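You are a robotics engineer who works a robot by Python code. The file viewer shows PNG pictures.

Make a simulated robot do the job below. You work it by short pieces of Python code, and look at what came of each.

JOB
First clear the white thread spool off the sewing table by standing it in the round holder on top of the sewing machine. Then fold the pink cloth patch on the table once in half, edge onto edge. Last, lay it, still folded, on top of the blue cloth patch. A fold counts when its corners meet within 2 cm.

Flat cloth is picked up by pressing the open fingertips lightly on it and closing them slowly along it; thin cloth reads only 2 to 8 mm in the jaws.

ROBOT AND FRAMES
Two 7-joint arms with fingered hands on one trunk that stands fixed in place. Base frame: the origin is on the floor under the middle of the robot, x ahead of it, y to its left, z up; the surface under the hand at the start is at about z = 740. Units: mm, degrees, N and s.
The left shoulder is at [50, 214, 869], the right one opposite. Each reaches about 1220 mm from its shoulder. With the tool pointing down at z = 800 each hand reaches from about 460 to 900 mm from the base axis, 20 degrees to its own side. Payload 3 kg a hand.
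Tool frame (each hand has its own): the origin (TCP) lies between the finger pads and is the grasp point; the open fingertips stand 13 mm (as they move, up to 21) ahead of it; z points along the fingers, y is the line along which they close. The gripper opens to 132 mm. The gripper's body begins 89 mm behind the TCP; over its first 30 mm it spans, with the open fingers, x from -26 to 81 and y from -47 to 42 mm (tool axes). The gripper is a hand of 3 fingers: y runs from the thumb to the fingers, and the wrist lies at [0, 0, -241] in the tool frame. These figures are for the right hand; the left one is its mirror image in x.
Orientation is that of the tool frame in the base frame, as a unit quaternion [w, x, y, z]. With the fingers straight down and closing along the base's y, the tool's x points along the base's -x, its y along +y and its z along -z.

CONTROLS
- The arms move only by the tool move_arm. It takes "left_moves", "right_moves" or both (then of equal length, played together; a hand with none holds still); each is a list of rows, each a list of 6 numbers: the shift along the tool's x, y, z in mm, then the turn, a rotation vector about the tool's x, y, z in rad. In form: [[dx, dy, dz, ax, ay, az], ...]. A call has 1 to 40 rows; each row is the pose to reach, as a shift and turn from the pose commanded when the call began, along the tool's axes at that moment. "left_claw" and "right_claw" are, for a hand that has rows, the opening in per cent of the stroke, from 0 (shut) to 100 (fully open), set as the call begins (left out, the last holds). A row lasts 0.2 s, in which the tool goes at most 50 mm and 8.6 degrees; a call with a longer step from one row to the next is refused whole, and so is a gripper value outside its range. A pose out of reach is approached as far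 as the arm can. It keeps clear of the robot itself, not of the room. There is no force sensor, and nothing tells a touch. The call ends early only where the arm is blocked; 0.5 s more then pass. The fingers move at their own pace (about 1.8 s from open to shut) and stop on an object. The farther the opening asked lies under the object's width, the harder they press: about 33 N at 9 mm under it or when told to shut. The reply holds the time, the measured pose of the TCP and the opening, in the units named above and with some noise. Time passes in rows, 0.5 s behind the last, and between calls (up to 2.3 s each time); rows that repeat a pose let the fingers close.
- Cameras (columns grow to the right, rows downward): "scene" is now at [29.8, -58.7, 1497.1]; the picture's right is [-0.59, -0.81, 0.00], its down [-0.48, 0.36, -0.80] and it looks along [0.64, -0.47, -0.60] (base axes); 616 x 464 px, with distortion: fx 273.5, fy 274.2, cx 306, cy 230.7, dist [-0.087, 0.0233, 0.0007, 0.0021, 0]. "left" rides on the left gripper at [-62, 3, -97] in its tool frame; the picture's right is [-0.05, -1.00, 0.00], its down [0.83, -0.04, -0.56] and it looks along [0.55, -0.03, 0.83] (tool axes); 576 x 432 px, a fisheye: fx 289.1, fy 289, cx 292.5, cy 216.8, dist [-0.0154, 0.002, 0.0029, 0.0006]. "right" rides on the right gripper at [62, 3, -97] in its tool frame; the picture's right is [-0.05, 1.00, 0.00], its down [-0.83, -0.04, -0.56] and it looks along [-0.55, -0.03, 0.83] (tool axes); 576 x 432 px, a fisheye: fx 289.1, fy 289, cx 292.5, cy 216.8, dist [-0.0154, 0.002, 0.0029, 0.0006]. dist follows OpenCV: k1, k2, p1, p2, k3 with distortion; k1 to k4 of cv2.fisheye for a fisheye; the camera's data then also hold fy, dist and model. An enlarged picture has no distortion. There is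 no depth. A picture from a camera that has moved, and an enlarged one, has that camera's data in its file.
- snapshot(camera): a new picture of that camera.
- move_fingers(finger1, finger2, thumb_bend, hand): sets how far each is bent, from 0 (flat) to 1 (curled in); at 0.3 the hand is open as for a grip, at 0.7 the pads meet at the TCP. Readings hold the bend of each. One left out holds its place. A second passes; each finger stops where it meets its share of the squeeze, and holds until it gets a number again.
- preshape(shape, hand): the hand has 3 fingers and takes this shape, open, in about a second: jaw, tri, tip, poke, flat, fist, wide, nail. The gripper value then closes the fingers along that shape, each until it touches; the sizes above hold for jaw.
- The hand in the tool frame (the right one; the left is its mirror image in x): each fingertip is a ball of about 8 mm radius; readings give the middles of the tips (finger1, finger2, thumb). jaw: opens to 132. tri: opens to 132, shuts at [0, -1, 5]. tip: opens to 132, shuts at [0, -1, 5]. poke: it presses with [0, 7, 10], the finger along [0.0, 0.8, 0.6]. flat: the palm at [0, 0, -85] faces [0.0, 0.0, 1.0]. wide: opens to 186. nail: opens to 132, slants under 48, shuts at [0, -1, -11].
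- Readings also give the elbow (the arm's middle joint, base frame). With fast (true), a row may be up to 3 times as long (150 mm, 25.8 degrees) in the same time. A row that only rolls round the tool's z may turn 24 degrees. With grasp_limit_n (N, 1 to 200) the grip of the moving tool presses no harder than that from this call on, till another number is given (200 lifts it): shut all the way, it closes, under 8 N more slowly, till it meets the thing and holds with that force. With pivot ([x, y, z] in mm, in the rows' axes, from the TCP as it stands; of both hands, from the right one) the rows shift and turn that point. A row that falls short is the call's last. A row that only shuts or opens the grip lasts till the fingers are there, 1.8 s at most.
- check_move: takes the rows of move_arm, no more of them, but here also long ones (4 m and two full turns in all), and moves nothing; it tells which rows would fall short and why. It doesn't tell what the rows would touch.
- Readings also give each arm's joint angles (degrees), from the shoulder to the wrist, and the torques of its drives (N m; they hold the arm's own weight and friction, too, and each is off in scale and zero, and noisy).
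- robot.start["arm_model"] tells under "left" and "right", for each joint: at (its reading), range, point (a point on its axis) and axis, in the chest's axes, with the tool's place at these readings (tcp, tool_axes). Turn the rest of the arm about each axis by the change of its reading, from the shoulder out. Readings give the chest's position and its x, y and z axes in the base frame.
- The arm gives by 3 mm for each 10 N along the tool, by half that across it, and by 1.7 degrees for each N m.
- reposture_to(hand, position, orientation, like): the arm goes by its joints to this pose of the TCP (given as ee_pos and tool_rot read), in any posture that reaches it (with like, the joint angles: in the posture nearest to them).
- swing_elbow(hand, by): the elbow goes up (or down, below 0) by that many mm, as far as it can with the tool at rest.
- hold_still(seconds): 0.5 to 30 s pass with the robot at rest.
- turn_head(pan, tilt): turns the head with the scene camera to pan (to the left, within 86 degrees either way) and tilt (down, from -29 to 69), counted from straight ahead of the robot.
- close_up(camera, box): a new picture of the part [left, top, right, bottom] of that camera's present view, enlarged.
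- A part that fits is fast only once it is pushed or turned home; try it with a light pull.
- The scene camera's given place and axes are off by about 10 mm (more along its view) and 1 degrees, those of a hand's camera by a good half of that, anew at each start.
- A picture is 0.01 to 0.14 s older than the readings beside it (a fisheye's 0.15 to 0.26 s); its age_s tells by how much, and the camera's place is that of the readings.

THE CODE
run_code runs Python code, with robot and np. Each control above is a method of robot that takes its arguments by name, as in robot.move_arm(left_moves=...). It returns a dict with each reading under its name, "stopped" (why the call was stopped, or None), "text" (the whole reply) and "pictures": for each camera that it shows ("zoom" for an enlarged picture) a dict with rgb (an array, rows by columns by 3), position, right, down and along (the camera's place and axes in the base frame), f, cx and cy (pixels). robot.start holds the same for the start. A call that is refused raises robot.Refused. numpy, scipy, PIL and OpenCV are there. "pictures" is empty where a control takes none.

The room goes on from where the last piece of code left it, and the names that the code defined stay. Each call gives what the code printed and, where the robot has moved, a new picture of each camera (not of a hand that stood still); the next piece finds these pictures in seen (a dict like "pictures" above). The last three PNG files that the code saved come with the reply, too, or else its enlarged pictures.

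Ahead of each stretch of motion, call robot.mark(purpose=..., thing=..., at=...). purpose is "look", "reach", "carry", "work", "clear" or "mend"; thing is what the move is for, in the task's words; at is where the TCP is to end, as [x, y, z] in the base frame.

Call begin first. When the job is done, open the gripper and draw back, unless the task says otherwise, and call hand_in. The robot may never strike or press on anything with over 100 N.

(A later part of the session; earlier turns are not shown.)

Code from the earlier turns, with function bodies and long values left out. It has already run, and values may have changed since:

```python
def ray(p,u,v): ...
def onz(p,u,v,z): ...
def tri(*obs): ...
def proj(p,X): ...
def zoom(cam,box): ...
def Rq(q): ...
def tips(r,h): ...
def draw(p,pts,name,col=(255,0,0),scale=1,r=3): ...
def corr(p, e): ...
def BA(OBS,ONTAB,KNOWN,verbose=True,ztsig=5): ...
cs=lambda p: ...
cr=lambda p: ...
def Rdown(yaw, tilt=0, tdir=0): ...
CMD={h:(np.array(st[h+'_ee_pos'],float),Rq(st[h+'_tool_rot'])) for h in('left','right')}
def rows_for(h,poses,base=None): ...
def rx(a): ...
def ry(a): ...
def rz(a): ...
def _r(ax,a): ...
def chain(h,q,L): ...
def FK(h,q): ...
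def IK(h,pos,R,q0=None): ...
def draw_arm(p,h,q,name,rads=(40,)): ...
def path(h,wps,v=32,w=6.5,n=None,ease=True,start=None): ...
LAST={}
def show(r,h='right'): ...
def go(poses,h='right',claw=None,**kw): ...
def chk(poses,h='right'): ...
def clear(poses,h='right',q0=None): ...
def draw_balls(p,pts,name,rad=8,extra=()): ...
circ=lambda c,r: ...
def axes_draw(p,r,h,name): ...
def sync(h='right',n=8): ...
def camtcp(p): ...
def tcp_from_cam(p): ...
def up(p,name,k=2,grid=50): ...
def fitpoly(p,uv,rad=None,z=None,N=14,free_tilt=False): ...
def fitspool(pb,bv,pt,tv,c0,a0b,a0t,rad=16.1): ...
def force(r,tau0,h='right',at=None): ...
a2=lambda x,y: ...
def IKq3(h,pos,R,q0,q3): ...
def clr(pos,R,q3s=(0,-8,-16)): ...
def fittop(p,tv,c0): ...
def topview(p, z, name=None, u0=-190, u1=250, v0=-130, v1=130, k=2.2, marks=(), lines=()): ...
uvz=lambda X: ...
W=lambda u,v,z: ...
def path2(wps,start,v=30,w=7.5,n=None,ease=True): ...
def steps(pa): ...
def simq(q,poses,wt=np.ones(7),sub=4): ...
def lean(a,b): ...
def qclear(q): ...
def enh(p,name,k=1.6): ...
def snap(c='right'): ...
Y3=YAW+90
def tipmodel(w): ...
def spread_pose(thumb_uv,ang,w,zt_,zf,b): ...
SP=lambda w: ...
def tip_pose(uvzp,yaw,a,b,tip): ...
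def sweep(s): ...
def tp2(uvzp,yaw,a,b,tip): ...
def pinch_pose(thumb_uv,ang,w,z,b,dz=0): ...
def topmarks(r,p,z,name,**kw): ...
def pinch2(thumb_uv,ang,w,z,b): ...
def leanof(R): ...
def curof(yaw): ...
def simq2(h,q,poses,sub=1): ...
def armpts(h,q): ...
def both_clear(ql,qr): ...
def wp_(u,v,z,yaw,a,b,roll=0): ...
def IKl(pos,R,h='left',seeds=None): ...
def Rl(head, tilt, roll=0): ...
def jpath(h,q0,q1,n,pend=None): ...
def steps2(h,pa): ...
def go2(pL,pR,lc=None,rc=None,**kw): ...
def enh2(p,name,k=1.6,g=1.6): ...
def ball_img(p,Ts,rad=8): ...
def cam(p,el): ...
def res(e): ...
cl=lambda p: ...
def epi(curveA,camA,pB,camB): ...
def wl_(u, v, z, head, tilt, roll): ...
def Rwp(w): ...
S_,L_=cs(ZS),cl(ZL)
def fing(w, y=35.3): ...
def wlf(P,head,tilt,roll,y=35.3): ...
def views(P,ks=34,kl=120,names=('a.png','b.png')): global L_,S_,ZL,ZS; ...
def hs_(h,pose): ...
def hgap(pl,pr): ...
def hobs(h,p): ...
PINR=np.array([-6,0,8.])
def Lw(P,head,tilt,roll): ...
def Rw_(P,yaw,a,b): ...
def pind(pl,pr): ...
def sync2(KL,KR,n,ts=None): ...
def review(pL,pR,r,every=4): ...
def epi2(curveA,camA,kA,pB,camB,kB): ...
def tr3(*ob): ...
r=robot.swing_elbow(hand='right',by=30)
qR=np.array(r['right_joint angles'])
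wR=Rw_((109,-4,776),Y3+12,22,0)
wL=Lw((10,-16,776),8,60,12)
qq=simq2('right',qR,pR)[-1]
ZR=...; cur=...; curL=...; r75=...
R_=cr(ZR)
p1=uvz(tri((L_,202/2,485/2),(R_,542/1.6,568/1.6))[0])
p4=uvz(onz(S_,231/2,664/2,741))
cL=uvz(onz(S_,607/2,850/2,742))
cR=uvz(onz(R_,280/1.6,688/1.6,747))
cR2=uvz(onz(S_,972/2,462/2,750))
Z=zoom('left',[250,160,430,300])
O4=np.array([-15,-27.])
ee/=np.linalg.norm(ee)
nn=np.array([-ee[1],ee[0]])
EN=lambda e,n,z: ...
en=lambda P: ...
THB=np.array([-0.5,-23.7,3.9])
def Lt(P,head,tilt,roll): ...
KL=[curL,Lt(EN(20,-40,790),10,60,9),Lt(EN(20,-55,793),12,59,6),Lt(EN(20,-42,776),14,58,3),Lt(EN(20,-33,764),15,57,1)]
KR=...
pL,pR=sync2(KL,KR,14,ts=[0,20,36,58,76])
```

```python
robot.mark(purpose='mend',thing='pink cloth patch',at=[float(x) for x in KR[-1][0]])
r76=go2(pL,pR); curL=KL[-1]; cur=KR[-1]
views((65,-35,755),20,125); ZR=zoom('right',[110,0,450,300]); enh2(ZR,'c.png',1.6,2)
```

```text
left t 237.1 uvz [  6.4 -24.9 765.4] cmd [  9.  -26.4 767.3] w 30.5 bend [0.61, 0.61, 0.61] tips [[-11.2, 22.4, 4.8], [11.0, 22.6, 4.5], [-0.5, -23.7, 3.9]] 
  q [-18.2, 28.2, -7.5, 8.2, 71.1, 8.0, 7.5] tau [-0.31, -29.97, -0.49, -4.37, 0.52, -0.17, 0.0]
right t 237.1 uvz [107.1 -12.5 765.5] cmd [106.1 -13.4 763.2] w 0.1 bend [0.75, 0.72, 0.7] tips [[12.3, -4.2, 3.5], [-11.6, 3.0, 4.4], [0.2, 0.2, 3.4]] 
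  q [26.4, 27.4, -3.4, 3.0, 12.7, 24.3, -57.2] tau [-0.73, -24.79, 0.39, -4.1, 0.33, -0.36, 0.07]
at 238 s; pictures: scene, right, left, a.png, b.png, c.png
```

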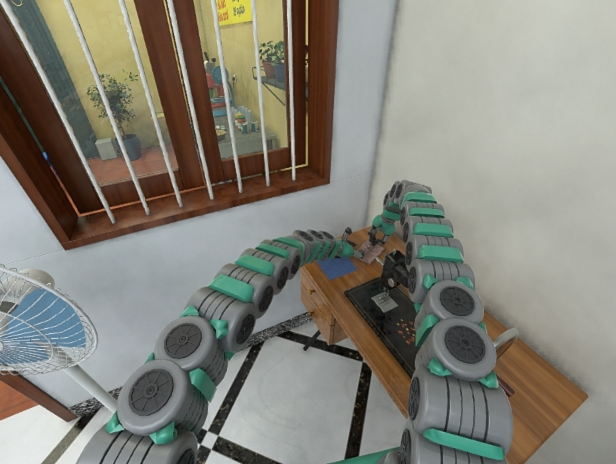

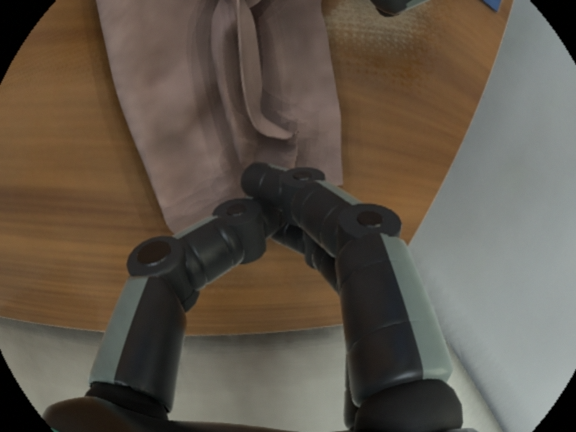

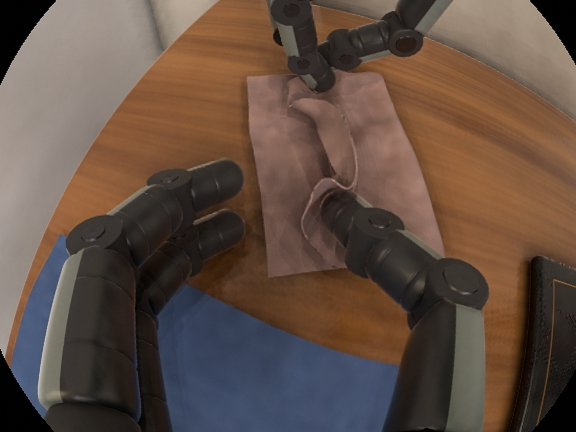

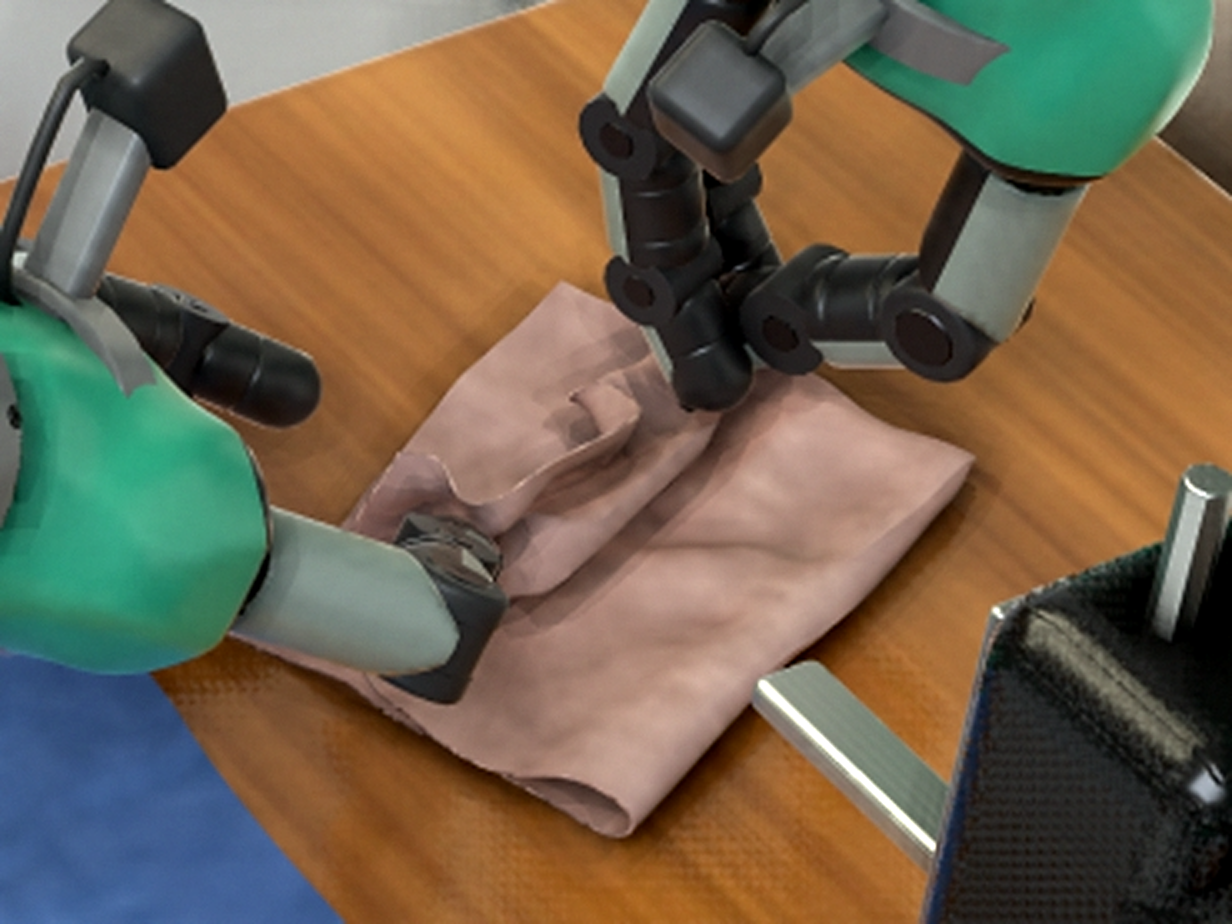

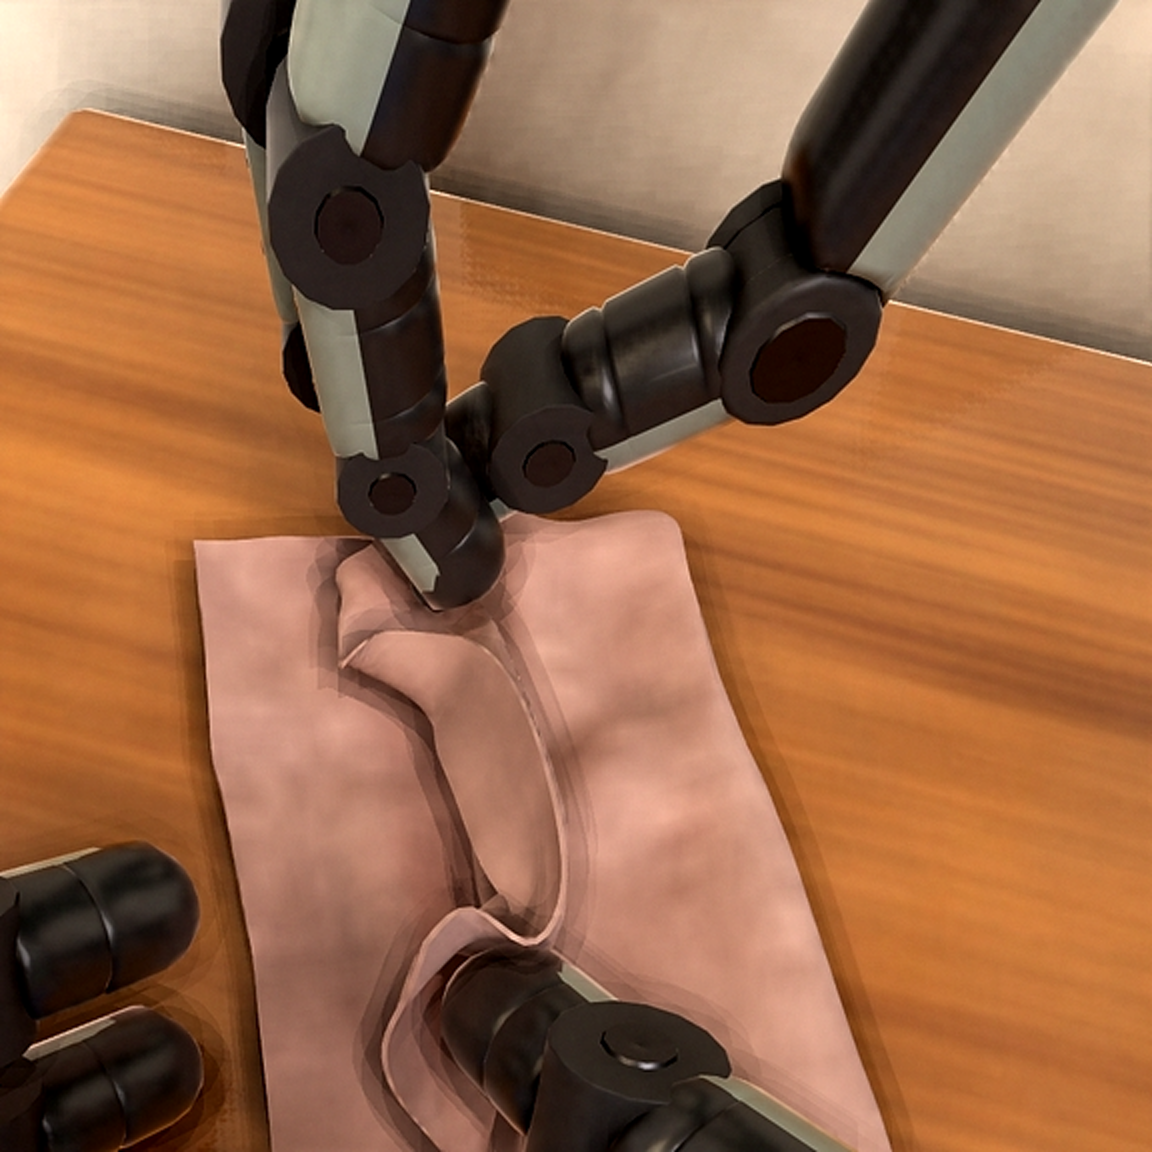

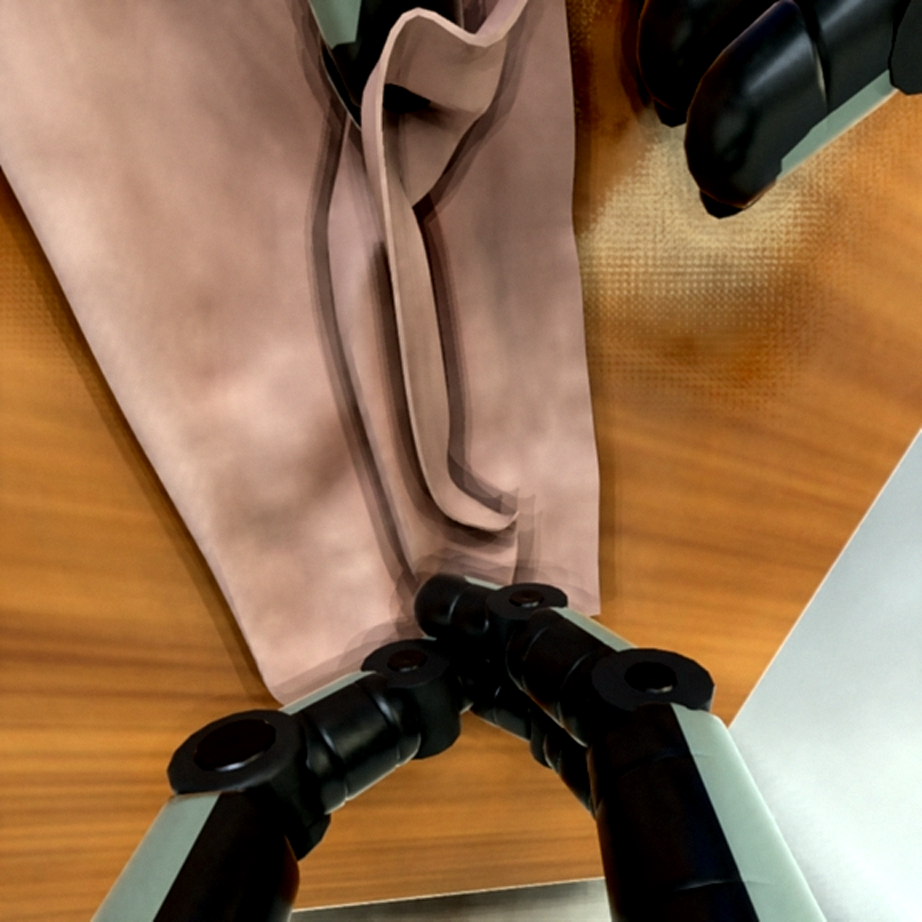

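```python
R_=cr(ZR)
print('p1',en(uvz(onz(R_,599/1.6,613/1.6,741))),'cR',en(uvz(onz(R_,275/1.6,697/1.6,747))),'p4',en(uvz(onz(cl(seen['left']),269,276,741))),'cL',en(uvz(onz(S_,630/2,835/2,742))))
tL0=r76['left_joint torques']; tR0=r76['right_joint torques']
for e_ in (11,4,-3):
    w=Lt(EN(e_,-32,765),15,57,1); pL=path2([w],curL,n=3)
    r=go2(pL,None); curL=w
    FL=force(r,tL0,'left')[0]; FR=force(r,tR0,'right')[0]; print('  F left',FL.round(1),'right',FR.round(1))
    if np.linalg.norm(FL)>9: break
r77=r
views((55,-35,755),20,125); ZR=zoom('right',[110,0,450,300]); enh2(ZR,'c.png',1.6,2)
```

```text
p1 [128.8   1.8 741. ] cR [122.7 -87.3 747. ] p4 [ -0.2  -0.1 741. ] cL [ -1.7 -83.5 742. ]
left t 238.6 uvz [ -0.1 -28.4 765. ] cmd [  0.5 -29.3 768.3] w 30.5 bend [0.61, 0.61, 0.61] tips [[-11.2, 22.4, 4.8], [11.0, 22.6, 4.5], [-0.5, -23.7, 3.9]] 
  q [-14.6, 27.8, -10.1, 8.7, 74.8, 7.6, 5.0] tau [0.07, -28.29, 0.29, -3.61, 0.47, -0.31, -0.03]
  F left [-0.1 -0.3  0.5] right [ 0.1 -0.   0.1]
left t 239.7 uvz [ -7.9 -30.5 766.1] cmd [ -5.9 -32.3 768.3] w 30.5 bend [0.61, 0.61, 0.61] tips [[-11.2, 22.4, 4.8], [11.0, 22.6, 4.5], [-0.5, -23.7, 3.9]] 
  q [-10.7, 27.5, -12.8, 9.2, 78.2, 7.3, 3.1] tau [-0.17, -27.11, 0.92, -4.95, 0.45, 0.29, -0.13]
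  F left [ 0.5 -0.2  0.2] right [-0.  -0.2  0.2]
left t 240.8 uvz [-13.9 -33.8 764.7] cmd [-12.2 -35.3 768.3] w 30.5 bend [0.61, 0.61, 0.61] tips [[-11.2, 22.4, 4.8], [11.0, 22.6, 4.5], [-0.5, -23.7, 3.9]] 
  q [-7.7, 27.3, -14.9, 9.4, 80.4, 7.1, 1.9] tau [-0.23, -26.81, 1.0, -3.87, 0.45, -0.25, 0.06]
  F left [-0.4  0.2  0.9] right [ 0.1 -0.2 -0.1]
at 243 s; pictures: scene, left, a.png, b.png, c.png
```

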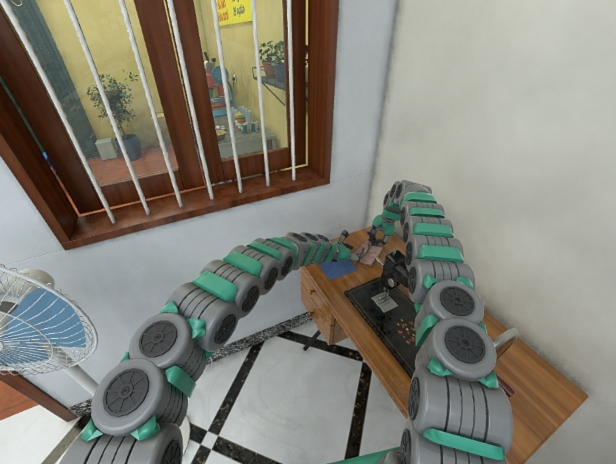

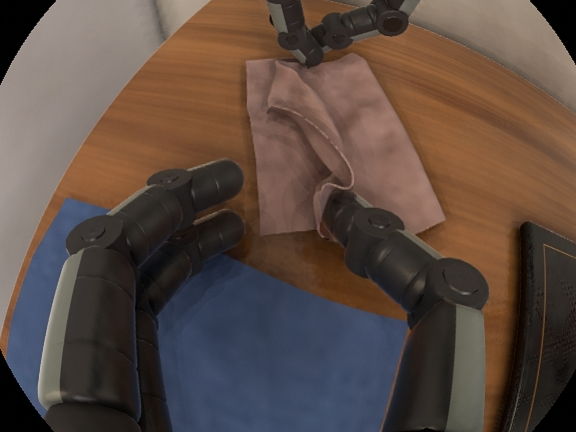

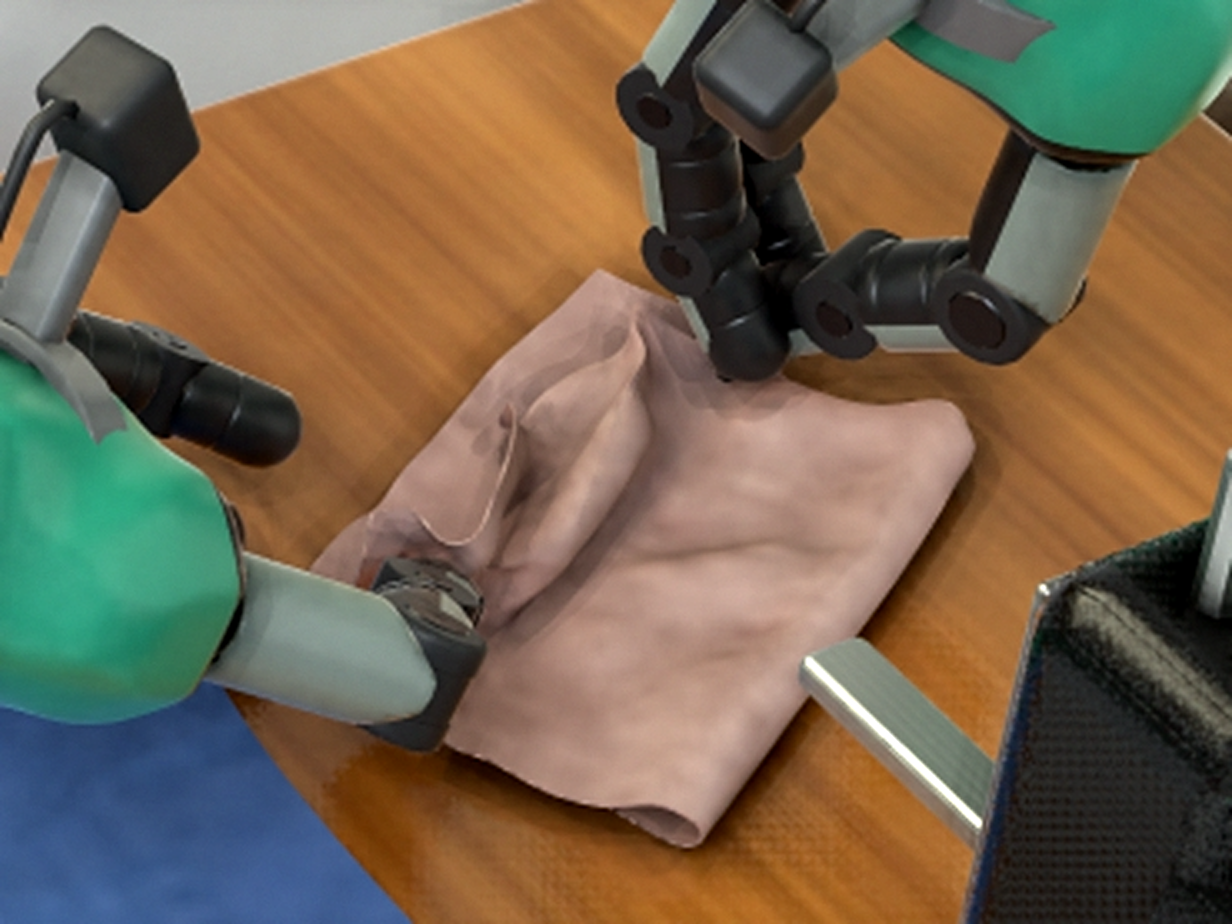

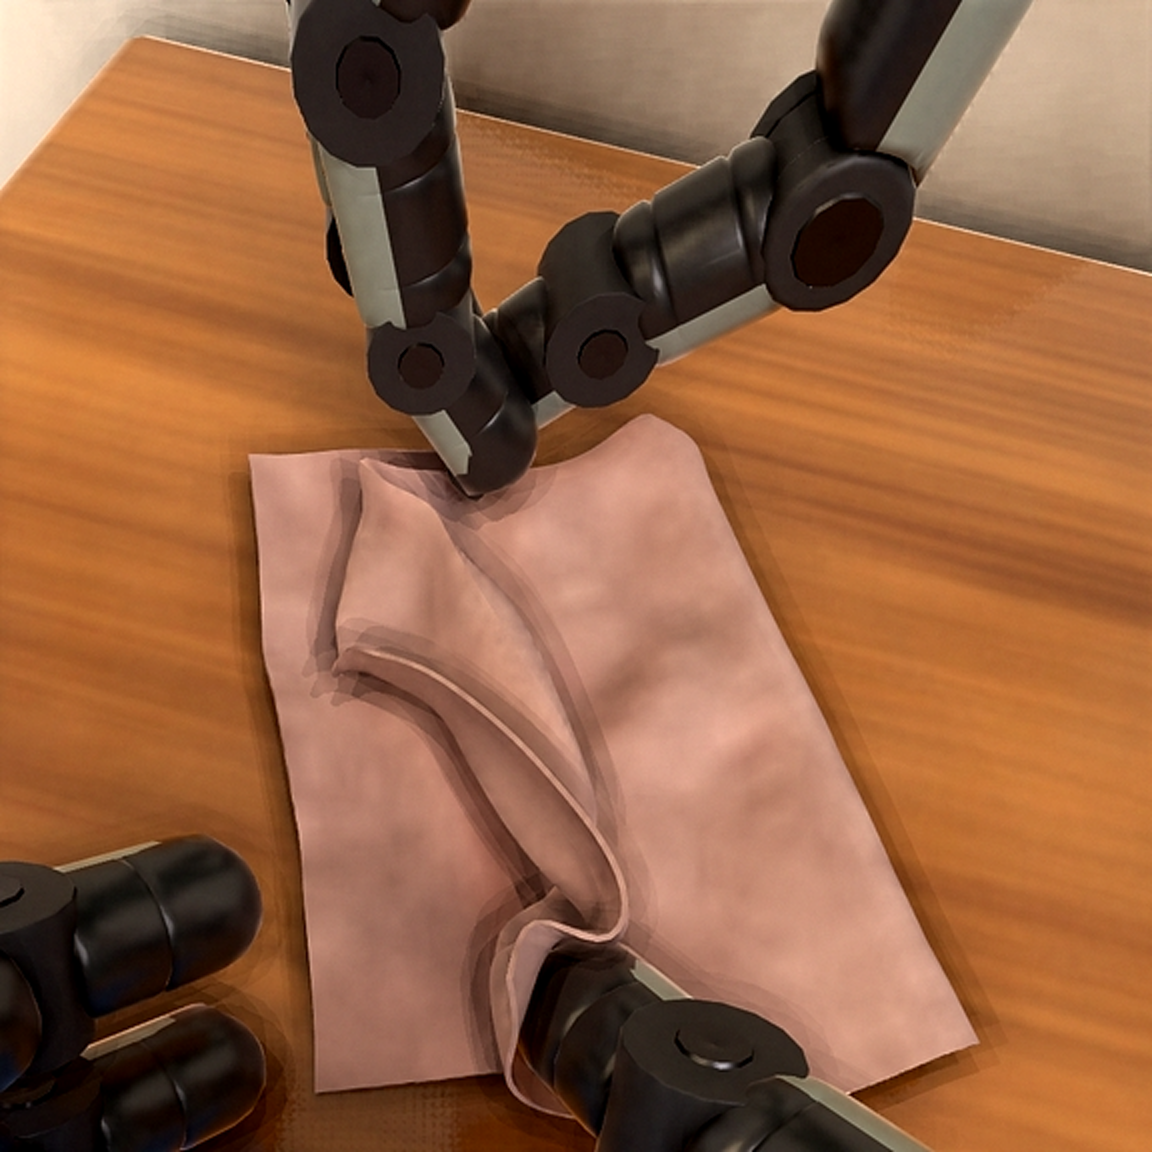

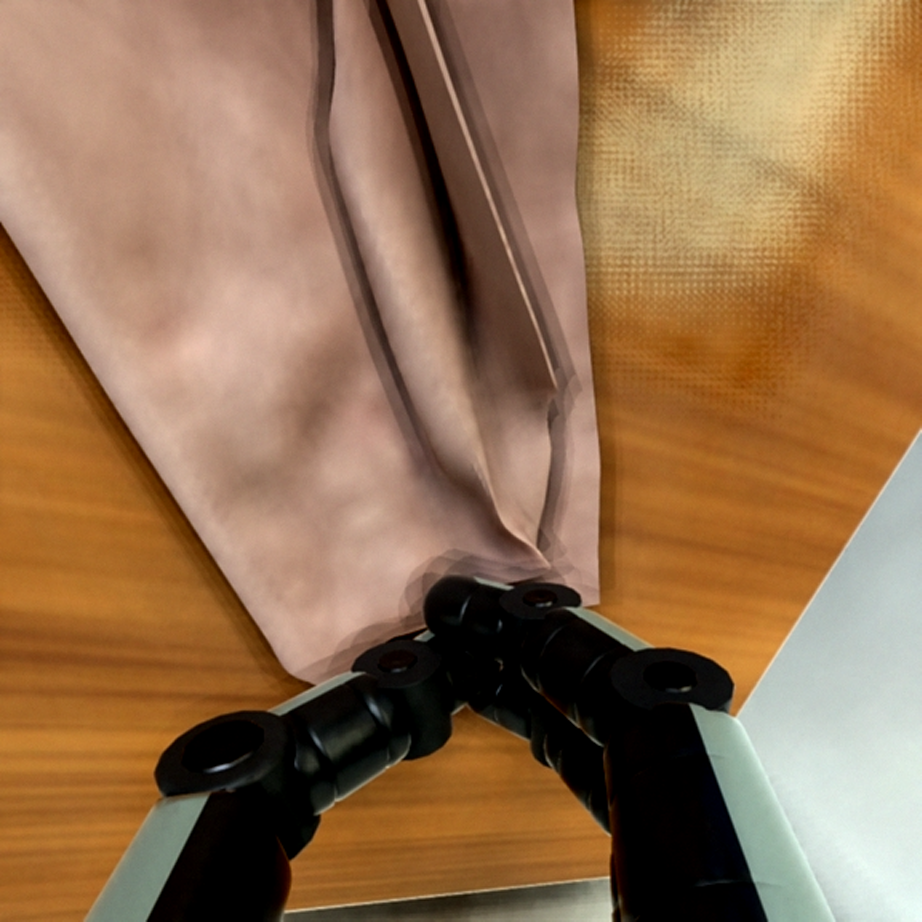

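```python
R_=cr(ZR)
def te(*ob): 
    X,rs=tri(*ob); return en(uvz(X)),rs
print('p1',te((S_,600/2,268/2),(L_,249/2,454/2),(R_,599/1.6,604/1.6)))
print('tip',te((S_,634/2,315/2),(L_,365/2,460/2),(R_,550/1.6,567/1.6)))
print('kink',te((S_,510/2,405/2),(L_,345/2,652/2),(R_,556/1.6,388/1.6)))
print('p4',en(uvz(onz(L_,315/2,1092/2,741))),'cL',te((S_,700/2,843/2),(L_,978/2,1044/2)),'cR',te((S_,950/2,403/2),(L_,648/2,415/2)))
edgeL=[(345,652),(380,650),(440,682),(510,745),(570,808),(610,862),(626,905),(600,940)]
for pB in [(535,330),(505,240),(465,120),(422,0)]:
    b=epi2(edgeL,L_,2,pB,R_,1.6); print('edge',b[0],en(b[1]),b[2])
for pB in [(512,440),(498,490),(478,535),(455,545)]:
    b=epi2(edgeL,L_,2,pB,S_,2); print('edgeS',b[0],en(b[1]),b[2])
ridgeL=[(365,460),(420,495),(470,560),(530,650),(575,740),(595,810)]
for pB in [(500,520),(440,470),(385,360),(345,220),(335,100)]:
    b=epi2(ridgeL,L_,2,pB,R_,1.6); print('ridge',b[0],en(b[1]),b[2])
print([en(uvz(t)) for t in tips(r77,'left')],[en(uvz(t)) for t in tips(r77,'right')])
topview(R_,748,'a.png',u0=-10,u1=150,v0=-90,v1=50,k=6)
Z=zoom('right',[270,100,360,190]); enh2(Z,'b.png',1.6,2.4)
```

```text
p1 (array([123.3,   1.3, 743.7]), [1.2, 0.6, 0.8])
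tip (array([ 99.7, -17.3, 757.9]), [1.9, 1.1, 0.9])
kink (array([ 66.6, -10.1, 751. ]), [0.9, 0.3, 0.6])
p4 [ -3.3   2.3 741. ] cL (array([-10. , -91.9, 745.9]), [0.0, 0.0]) cR (array([118.3, -73.4, 752. ]), [0.0, 0.0])
edge 0.1 [ 55.8 -17.  760.3] [397. 655.]
edge 0.0 [ 43.8 -22.2 765.8] [449. 688.]
edge 0.0 [ 32.2 -26.8 769.3] [500. 736.]
edge 0.0 [ 23.4 -30.3 771.3] [543. 778.]
edgeS 0.0 [ 38.6 -23.3 768.7] [465. 702.]
edgeS 0.0 [ 19.9 -30.6 773.3] [554. 790.]
edgeS 0.0 [  5.  -34.9 775.1] [620. 883.]
edgeS 0.0 [ -0.3 -33.4 775.7] [619. 923.]
ridge 0.0 [ 86.5 -27.3 759.6] [434. 509.]
ridge 0.0 [ 77.  -36.2 751.4] [492. 592.]
ridge 0.0 [ 57.1 -41.6 751.3] [548. 682.]
ridge 0.0 [ 38.6 -42.8 753.8] [583. 764.]
ridge 0.0 [ 27.7 -40.7 759.2] [594. 803.]
[array([ 11.9,  13.8, 771.2]), array([ -0.4,  15.9, 752.8]), array([ -2.5, -30.6, 763.3])] [array([105.3, -40. , 761.2]), array([129.3, -34.8, 762.6]), array([116.6, -39.1, 762. ])]
at 246 s; pictures: a.png, b.png
```

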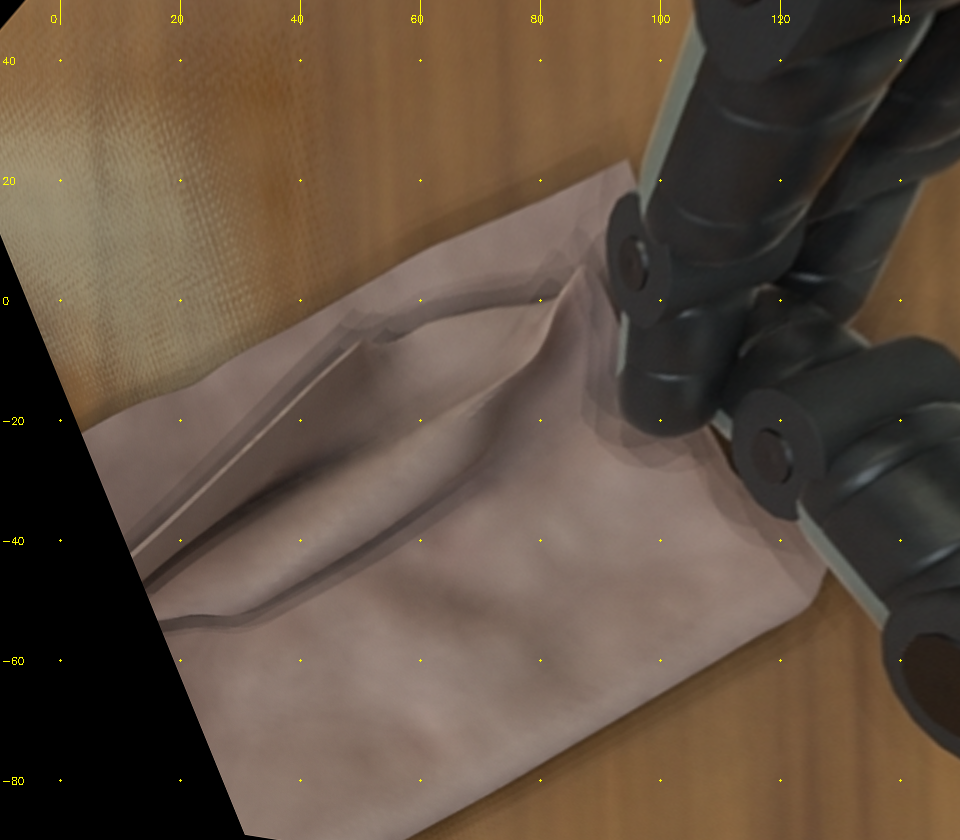

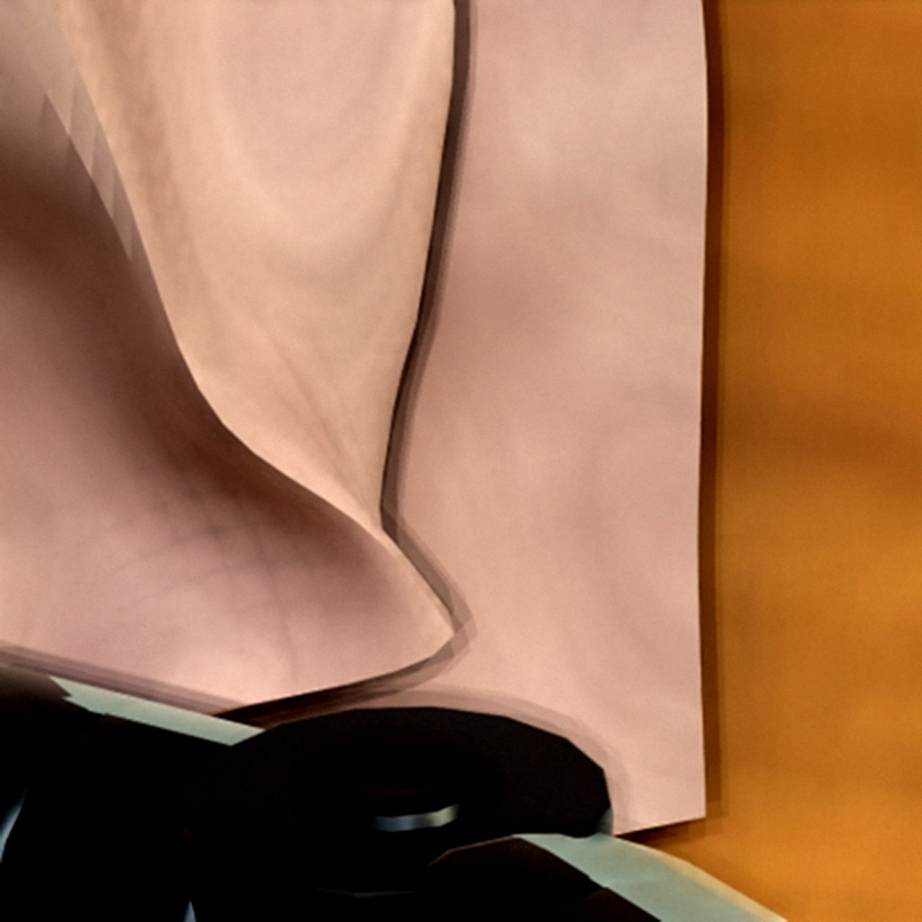

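```python
qL=np.array(r77['left_joint angles']); qR=np.array(r77['right_joint angles'])
def Rc_(P,yaw,a,b):
    w=wp_(0,0,0,yaw,a,b); return (W(*P)-Rwp(w)@np.array([0,0,5.]),)+w[1:]
Pz=EN(44,-23,757); print(np.round(Pz))
for Lw_ in (curL,Lt(EN(-3,-32,770),15,66,1)):
  pl=(Lw_[0],Rwp(Lw_))
  for yaw in (Y3+10,Y3+30,Y3+48,Y3-132,Y3-150):
    for a,b in ((8,0),(12,-8)):
        w=Rc_(Pz,yaw,a,b); pa=path2([Rc_((Pz[0]+30,Pz[1],800),yaw,a,b),w],cur,n=16); q=simq2('right',qR,pa)[-1]
        print(round(yaw-Y3),a,b,'gap',int(hgap(pl,pa[-1])),qclear(q))
```

```text
[ 35. -29. 757.]
10 8 0 gap -5 q [20.6, 25.1, -3.9, 6.4, 6.0, 24.1, -39.6] mach 145 spool 169 wall 203 left 182
10 12 -8 gap 9 q [22.4, 25.6, -2.5, 5.8, 14.9, 24.8, -46.2] mach 138 spool 149 wall 170 left 198
30 8 0 gap -1 q [25.3, 25.3, -7.2, 5.9, 7.3, 24.3, -58.1] mach 141 spool 158 wall 203 left 195
30 12 -8 gap -1 q [27.6, 25.8, -6.1, 5.4, 16.2, 25.0, -64.3] mach 136 spool 138 wall 170 left 213
48 8 0 gap -10 q [30.1, 25.7, -10.5, 5.1, 8.2, 24.9, -74.3] mach 136 spool 146 wall 203 left 209
48 12 -8 gap -9 q [33.5, 26.3, -10.1, 4.4, 17.0, 25.5, -79.8] mach 131 spool 123 wall 170 left 230
-132 8 0 gap -5 q [-6.6, 26.5, 14.8, 3.5, -0.3, 26.3, 93.9] mach 135 spool 205 wall 203 left 111
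-132 12 -8 gap 0 q [9.9, 25.7, 6.3, 5.5, 11.2, 25.4, 92.2] mach 135 spool 168 wall 170 left 162
-150 8 0 gap 9 q [-6.6, 26.5, 14.8, 3.5, -0.3, 26.3, 111.9] mach 135 spool 205 wall 203 left 111
-150 12 -8 gap 9 q [8.2, 25.8, 7.4, 5.3, 10.8, 25.5, 109.8] mach 133 spool 169 wall 170 left 157
10 8 0 gap 7 q [20.6, 25.1, -3.9, 6.4, 6.0, 24.1, -39.6] mach 145 spool 169 wall 203 left 182
10 12 -8 gap 11 q [22.4, 25.6, -2.5, 5.8, 14.9, 24.8, -46.2] mach 138 spool 149 wall 170 left 198
30 8 0 gap 1 q [25.3, 25.3, -7.2, 5.9, 7.3, 24.3, -58.1] mach 141 spool 158 wall 203 left 195
30 12 -8 gap 0 q [27.6, 25.8, -6.1, 5.4, 16.2, 25.0, -64.3] mach 136 spool 138 wall 170 left 213
48 8 0 gap -7 q [30.1, 25.7, -10.5, 5.1, 8.2, 24.9, -74.3] mach 136 spool 146 wall 203 left 209
48 12 -8 gap -7 q [33.5, 26.3, -10.1, 4.4, 17.0, 25.5, -79.8] mach 131 spool 123 wall 170 left 230
-132 8 0 gap -5 q [-6.6, 26.5, 14.8, 3.5, -0.3, 26.3, 93.9] mach 135 spool 205 wall 203 left 111
-132 12 -8 gap 1 q [9.9, 25.7, 6.3, 5.5, 11.2, 25.4, 92.2] mach 135 spool 168 wall 170 left 162
-150 8 0 gap 11 q [-6.6, 26.5, 14.8, 3.5, -0.3, 26.3, 111.9] mach 135 spool 205 wall 203 left 111
-150 12 -8 gap 11 q [8.2, 25.8, 7.4, 5.3, 10.8, 25.5, 109.8] mach 133 spool 169 wall 170 left 157
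at 246 s; pictures: none, as the robot has not moved
```

```python
def hs2(h,pose,w):
    s=1 if h=='right' else -1; d=w/2
    P=[(12,8+d,5,9),(-12,8+d,5,9),(12,30+d,-9,12),(-12,30+d,-9,12),(12,52+.7*d,-38,13),(-12,52+.7*d,-38,13),(12,41+.35*d,-64,11),(-12,41+.35*d,-64,11),(0,-9-d,4,10),(0,-32-d,-7,13),(0,-58-.7*d,-31,14),(0,-46-.35*d,-61,12),(0,0,-125,45),(0,0,-170,42),(0,0,-230,52),(62*s,3,-103,21),(-40*s,0,-125,20)]
    P=np.array(P,float); return P[:,:3]@pose[1].T+pose[0],P[:,3]
def hgap2(pl,pr,wl,wr):
    A,ra=hs2('left',pl,wl); B,rb=hs2('right',pr,wr); D=np.linalg.norm(A[:,None]-B[None],axis=2)-ra[:,None]-rb[None]; i=np.unravel_index(D.argmin(),D.shape); return round(D.min()),tuple(int(x) for x in i)
Lup=Lt(EN(-3,-33,774),15,64,1); pl=(Lup[0],Rwp(Lup))
for e_ in (46,50):
  Pz=EN(e_,-23+(e_-46)*.4,757)
  for yaw in (Y3+12,Y3+20,Y3+28):
    for a,b in ((9,-4),(10,-8)):
        w=Rc_(Pz,yaw,a,b); pa=path2([Rc_((Pz[0]+20,Pz[1],795),yaw,a,b),w],cur,n=10); q=simq2('right',qR,pa)[-1]
        print(e_,round(yaw-Y3),a,b,'gap',hgap2(pl,pa[-1],30,22),hgap2(pl,pa[-1],30,0),[en(uvz(pa[-1][0]+pa[-1][1]@t)).round().tolist() for t in tipmodel(22)],qclear(q).split(']')[1])
```

```text
46 12 9 -4 gap (11, (1, 2)) (10, (1, 2)) [[39.0, -2.0, 760.0], [62.0, -8.0, 760.0], [41.0, -42.0, 755.0]]  mach 136 spool 153 wall 184 left 192
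46 12 10 -8 gap (12, (1, 2)) (10, (1, 2)) [[39.0, -2.0, 761.0], [62.0, -8.0, 760.0], [41.0, -42.0, 754.0]]  mach 129 spool 138 wall 168 left 200
46 20 9 -4 gap (6, (1, 2)) (6, (1, 2)) [[36.0, -3.0, 760.0], [60.0, -6.0, 760.0], [44.0, -43.0, 755.0]]  mach 135 spool 149 wall 184 left 198
46 20 10 -8 gap (6, (1, 2)) (6, (1, 2)) [[36.0, -3.0, 761.0], [60.0, -6.0, 760.0], [44.0, -43.0, 754.0]]  mach 128 spool 134 wall 168 left 206
46 28 9 -4 gap (0, (1, 2)) (2, (1, 2)) [[33.0, -5.0, 760.0], [57.0, -4.0, 760.0], [47.0, -43.0, 755.0]]  mach 134 spool 144 wall 184 left 203
46 28 10 -8 gap (0, (1, 2)) (3, (1, 2)) [[33.0, -5.0, 761.0], [57.0, -4.0, 761.0], [47.0, -43.0, 754.0]]  mach 127 spool 128 wall 168 left 212
50 12 9 -4 gap (16, (1, 2)) (13, (1, 2)) [[43.0, -0.0, 760.0], [66.0, -6.0, 760.0], [45.0, -41.0, 755.0]]  mach 132 spool 148 wall 181 left 193
50 12 10 -8 gap (16, (1, 2)) (14, (1, 2)) [[43.0, -1.0, 761.0], [66.0, -6.0, 760.0], [45.0, -41.0, 754.0]]  mach 123 spool 133 wall 165 left 201
50 20 9 -4 gap (10, (1, 2)) (9, (1, 2)) [[40.0, -2.0, 760.0], [64.0, -4.0, 760.0], [48.0, -41.0, 755.0]]  mach 131 spool 144 wall 181 left 199
50 20 10 -8 gap (10, (1, 2)) (10, (1, 2)) [[40.0, -2.0, 761.0], [64.0, -4.0, 760.0], [48.0, -41.0, 754.0]]  mach 122 spool 128 wall 165 left 208
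50 28 9 -4 gap (4, (1, 2)) (6, (1, 2)) [[37.0, -3.0, 760.0], [61.0, -2.0, 760.0], [51.0, -41.0, 755.0]]  mach 129 spool 138 wall 181 left 205
50 28 10 -8 gap (4, (1, 2)) (6, (1, 2)) [[37.0, -3.0, 761.0], [61.0, -2.0, 761.0], [51.0, -41.0, 754.0]]  mach 121 spool 122 wall 165 left 214
at 246 s; pictures: none, as the robot has not moved
```

```python
YR=Y3+14
hov=Rc_(EN(50,-18,788),YR,9,-3)
pL,pR=sync2([curL,Lt(EN(-3,-32,770),15,61,1),Lup],[cur,Rc_(EN(105,-35,786),Y3+18,14,-2),hov],8)
print([hgap2(a,b,30,18)[0] for a,b in zip(pL,pR)],steps2('right',pR))
robot.mark(purpose='mend',thing='pink cloth patch',at=[float(x) for x in hov[0]])
r78=go2(pL,pR,rc=14); curL=Lup; cur=hov
views((45,-35,760),18,115); ZR=zoom('right',[130,0,470,300]); enh2(ZR,'c.png',1.6,2)
```

```text
[73, 73, 72, 68, 59, 41, 22, 14] (np.float64(19.44761465130321), np.float64(2.0704907779939914))
left t 247.8 uvz [-15.5 -35.3 776.5] cmd [-11.9 -36.2 776.8] w 30.5 bend [0.61, 0.61, 0.61] tips [[-11.2, 22.4, 4.8], [11.0, 22.6, 4.5], [-0.5, -23.7, 3.9]] 
  q [8.0, 29.6, -24.7, 6.7, 86.3, 5.5, -2.7] tau [0.7, -22.29, 0.39, -4.09, 0.37, -0.36, -0.03]
right t 247.8 uvz [ 38.4 -21.8 793.2] cmd [ 38.2 -22.6 792.9] w 18.6 bend [0.64, 0.65, 0.64] tips [[12.4, 17.3, 4.8], [-11.8, 17.3, 5.3], [0.0, -17.8, 3.6]] 
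  q [21.7, 25.6, -3.7, 4.1, 8.9, 26.8, -44.6] tau [-0.51, -28.69, 1.34, 3.66, 0.16, -1.73, 0.07]
at 248 s; pictures: scene, right, left, a.png, b.png, c.png
```

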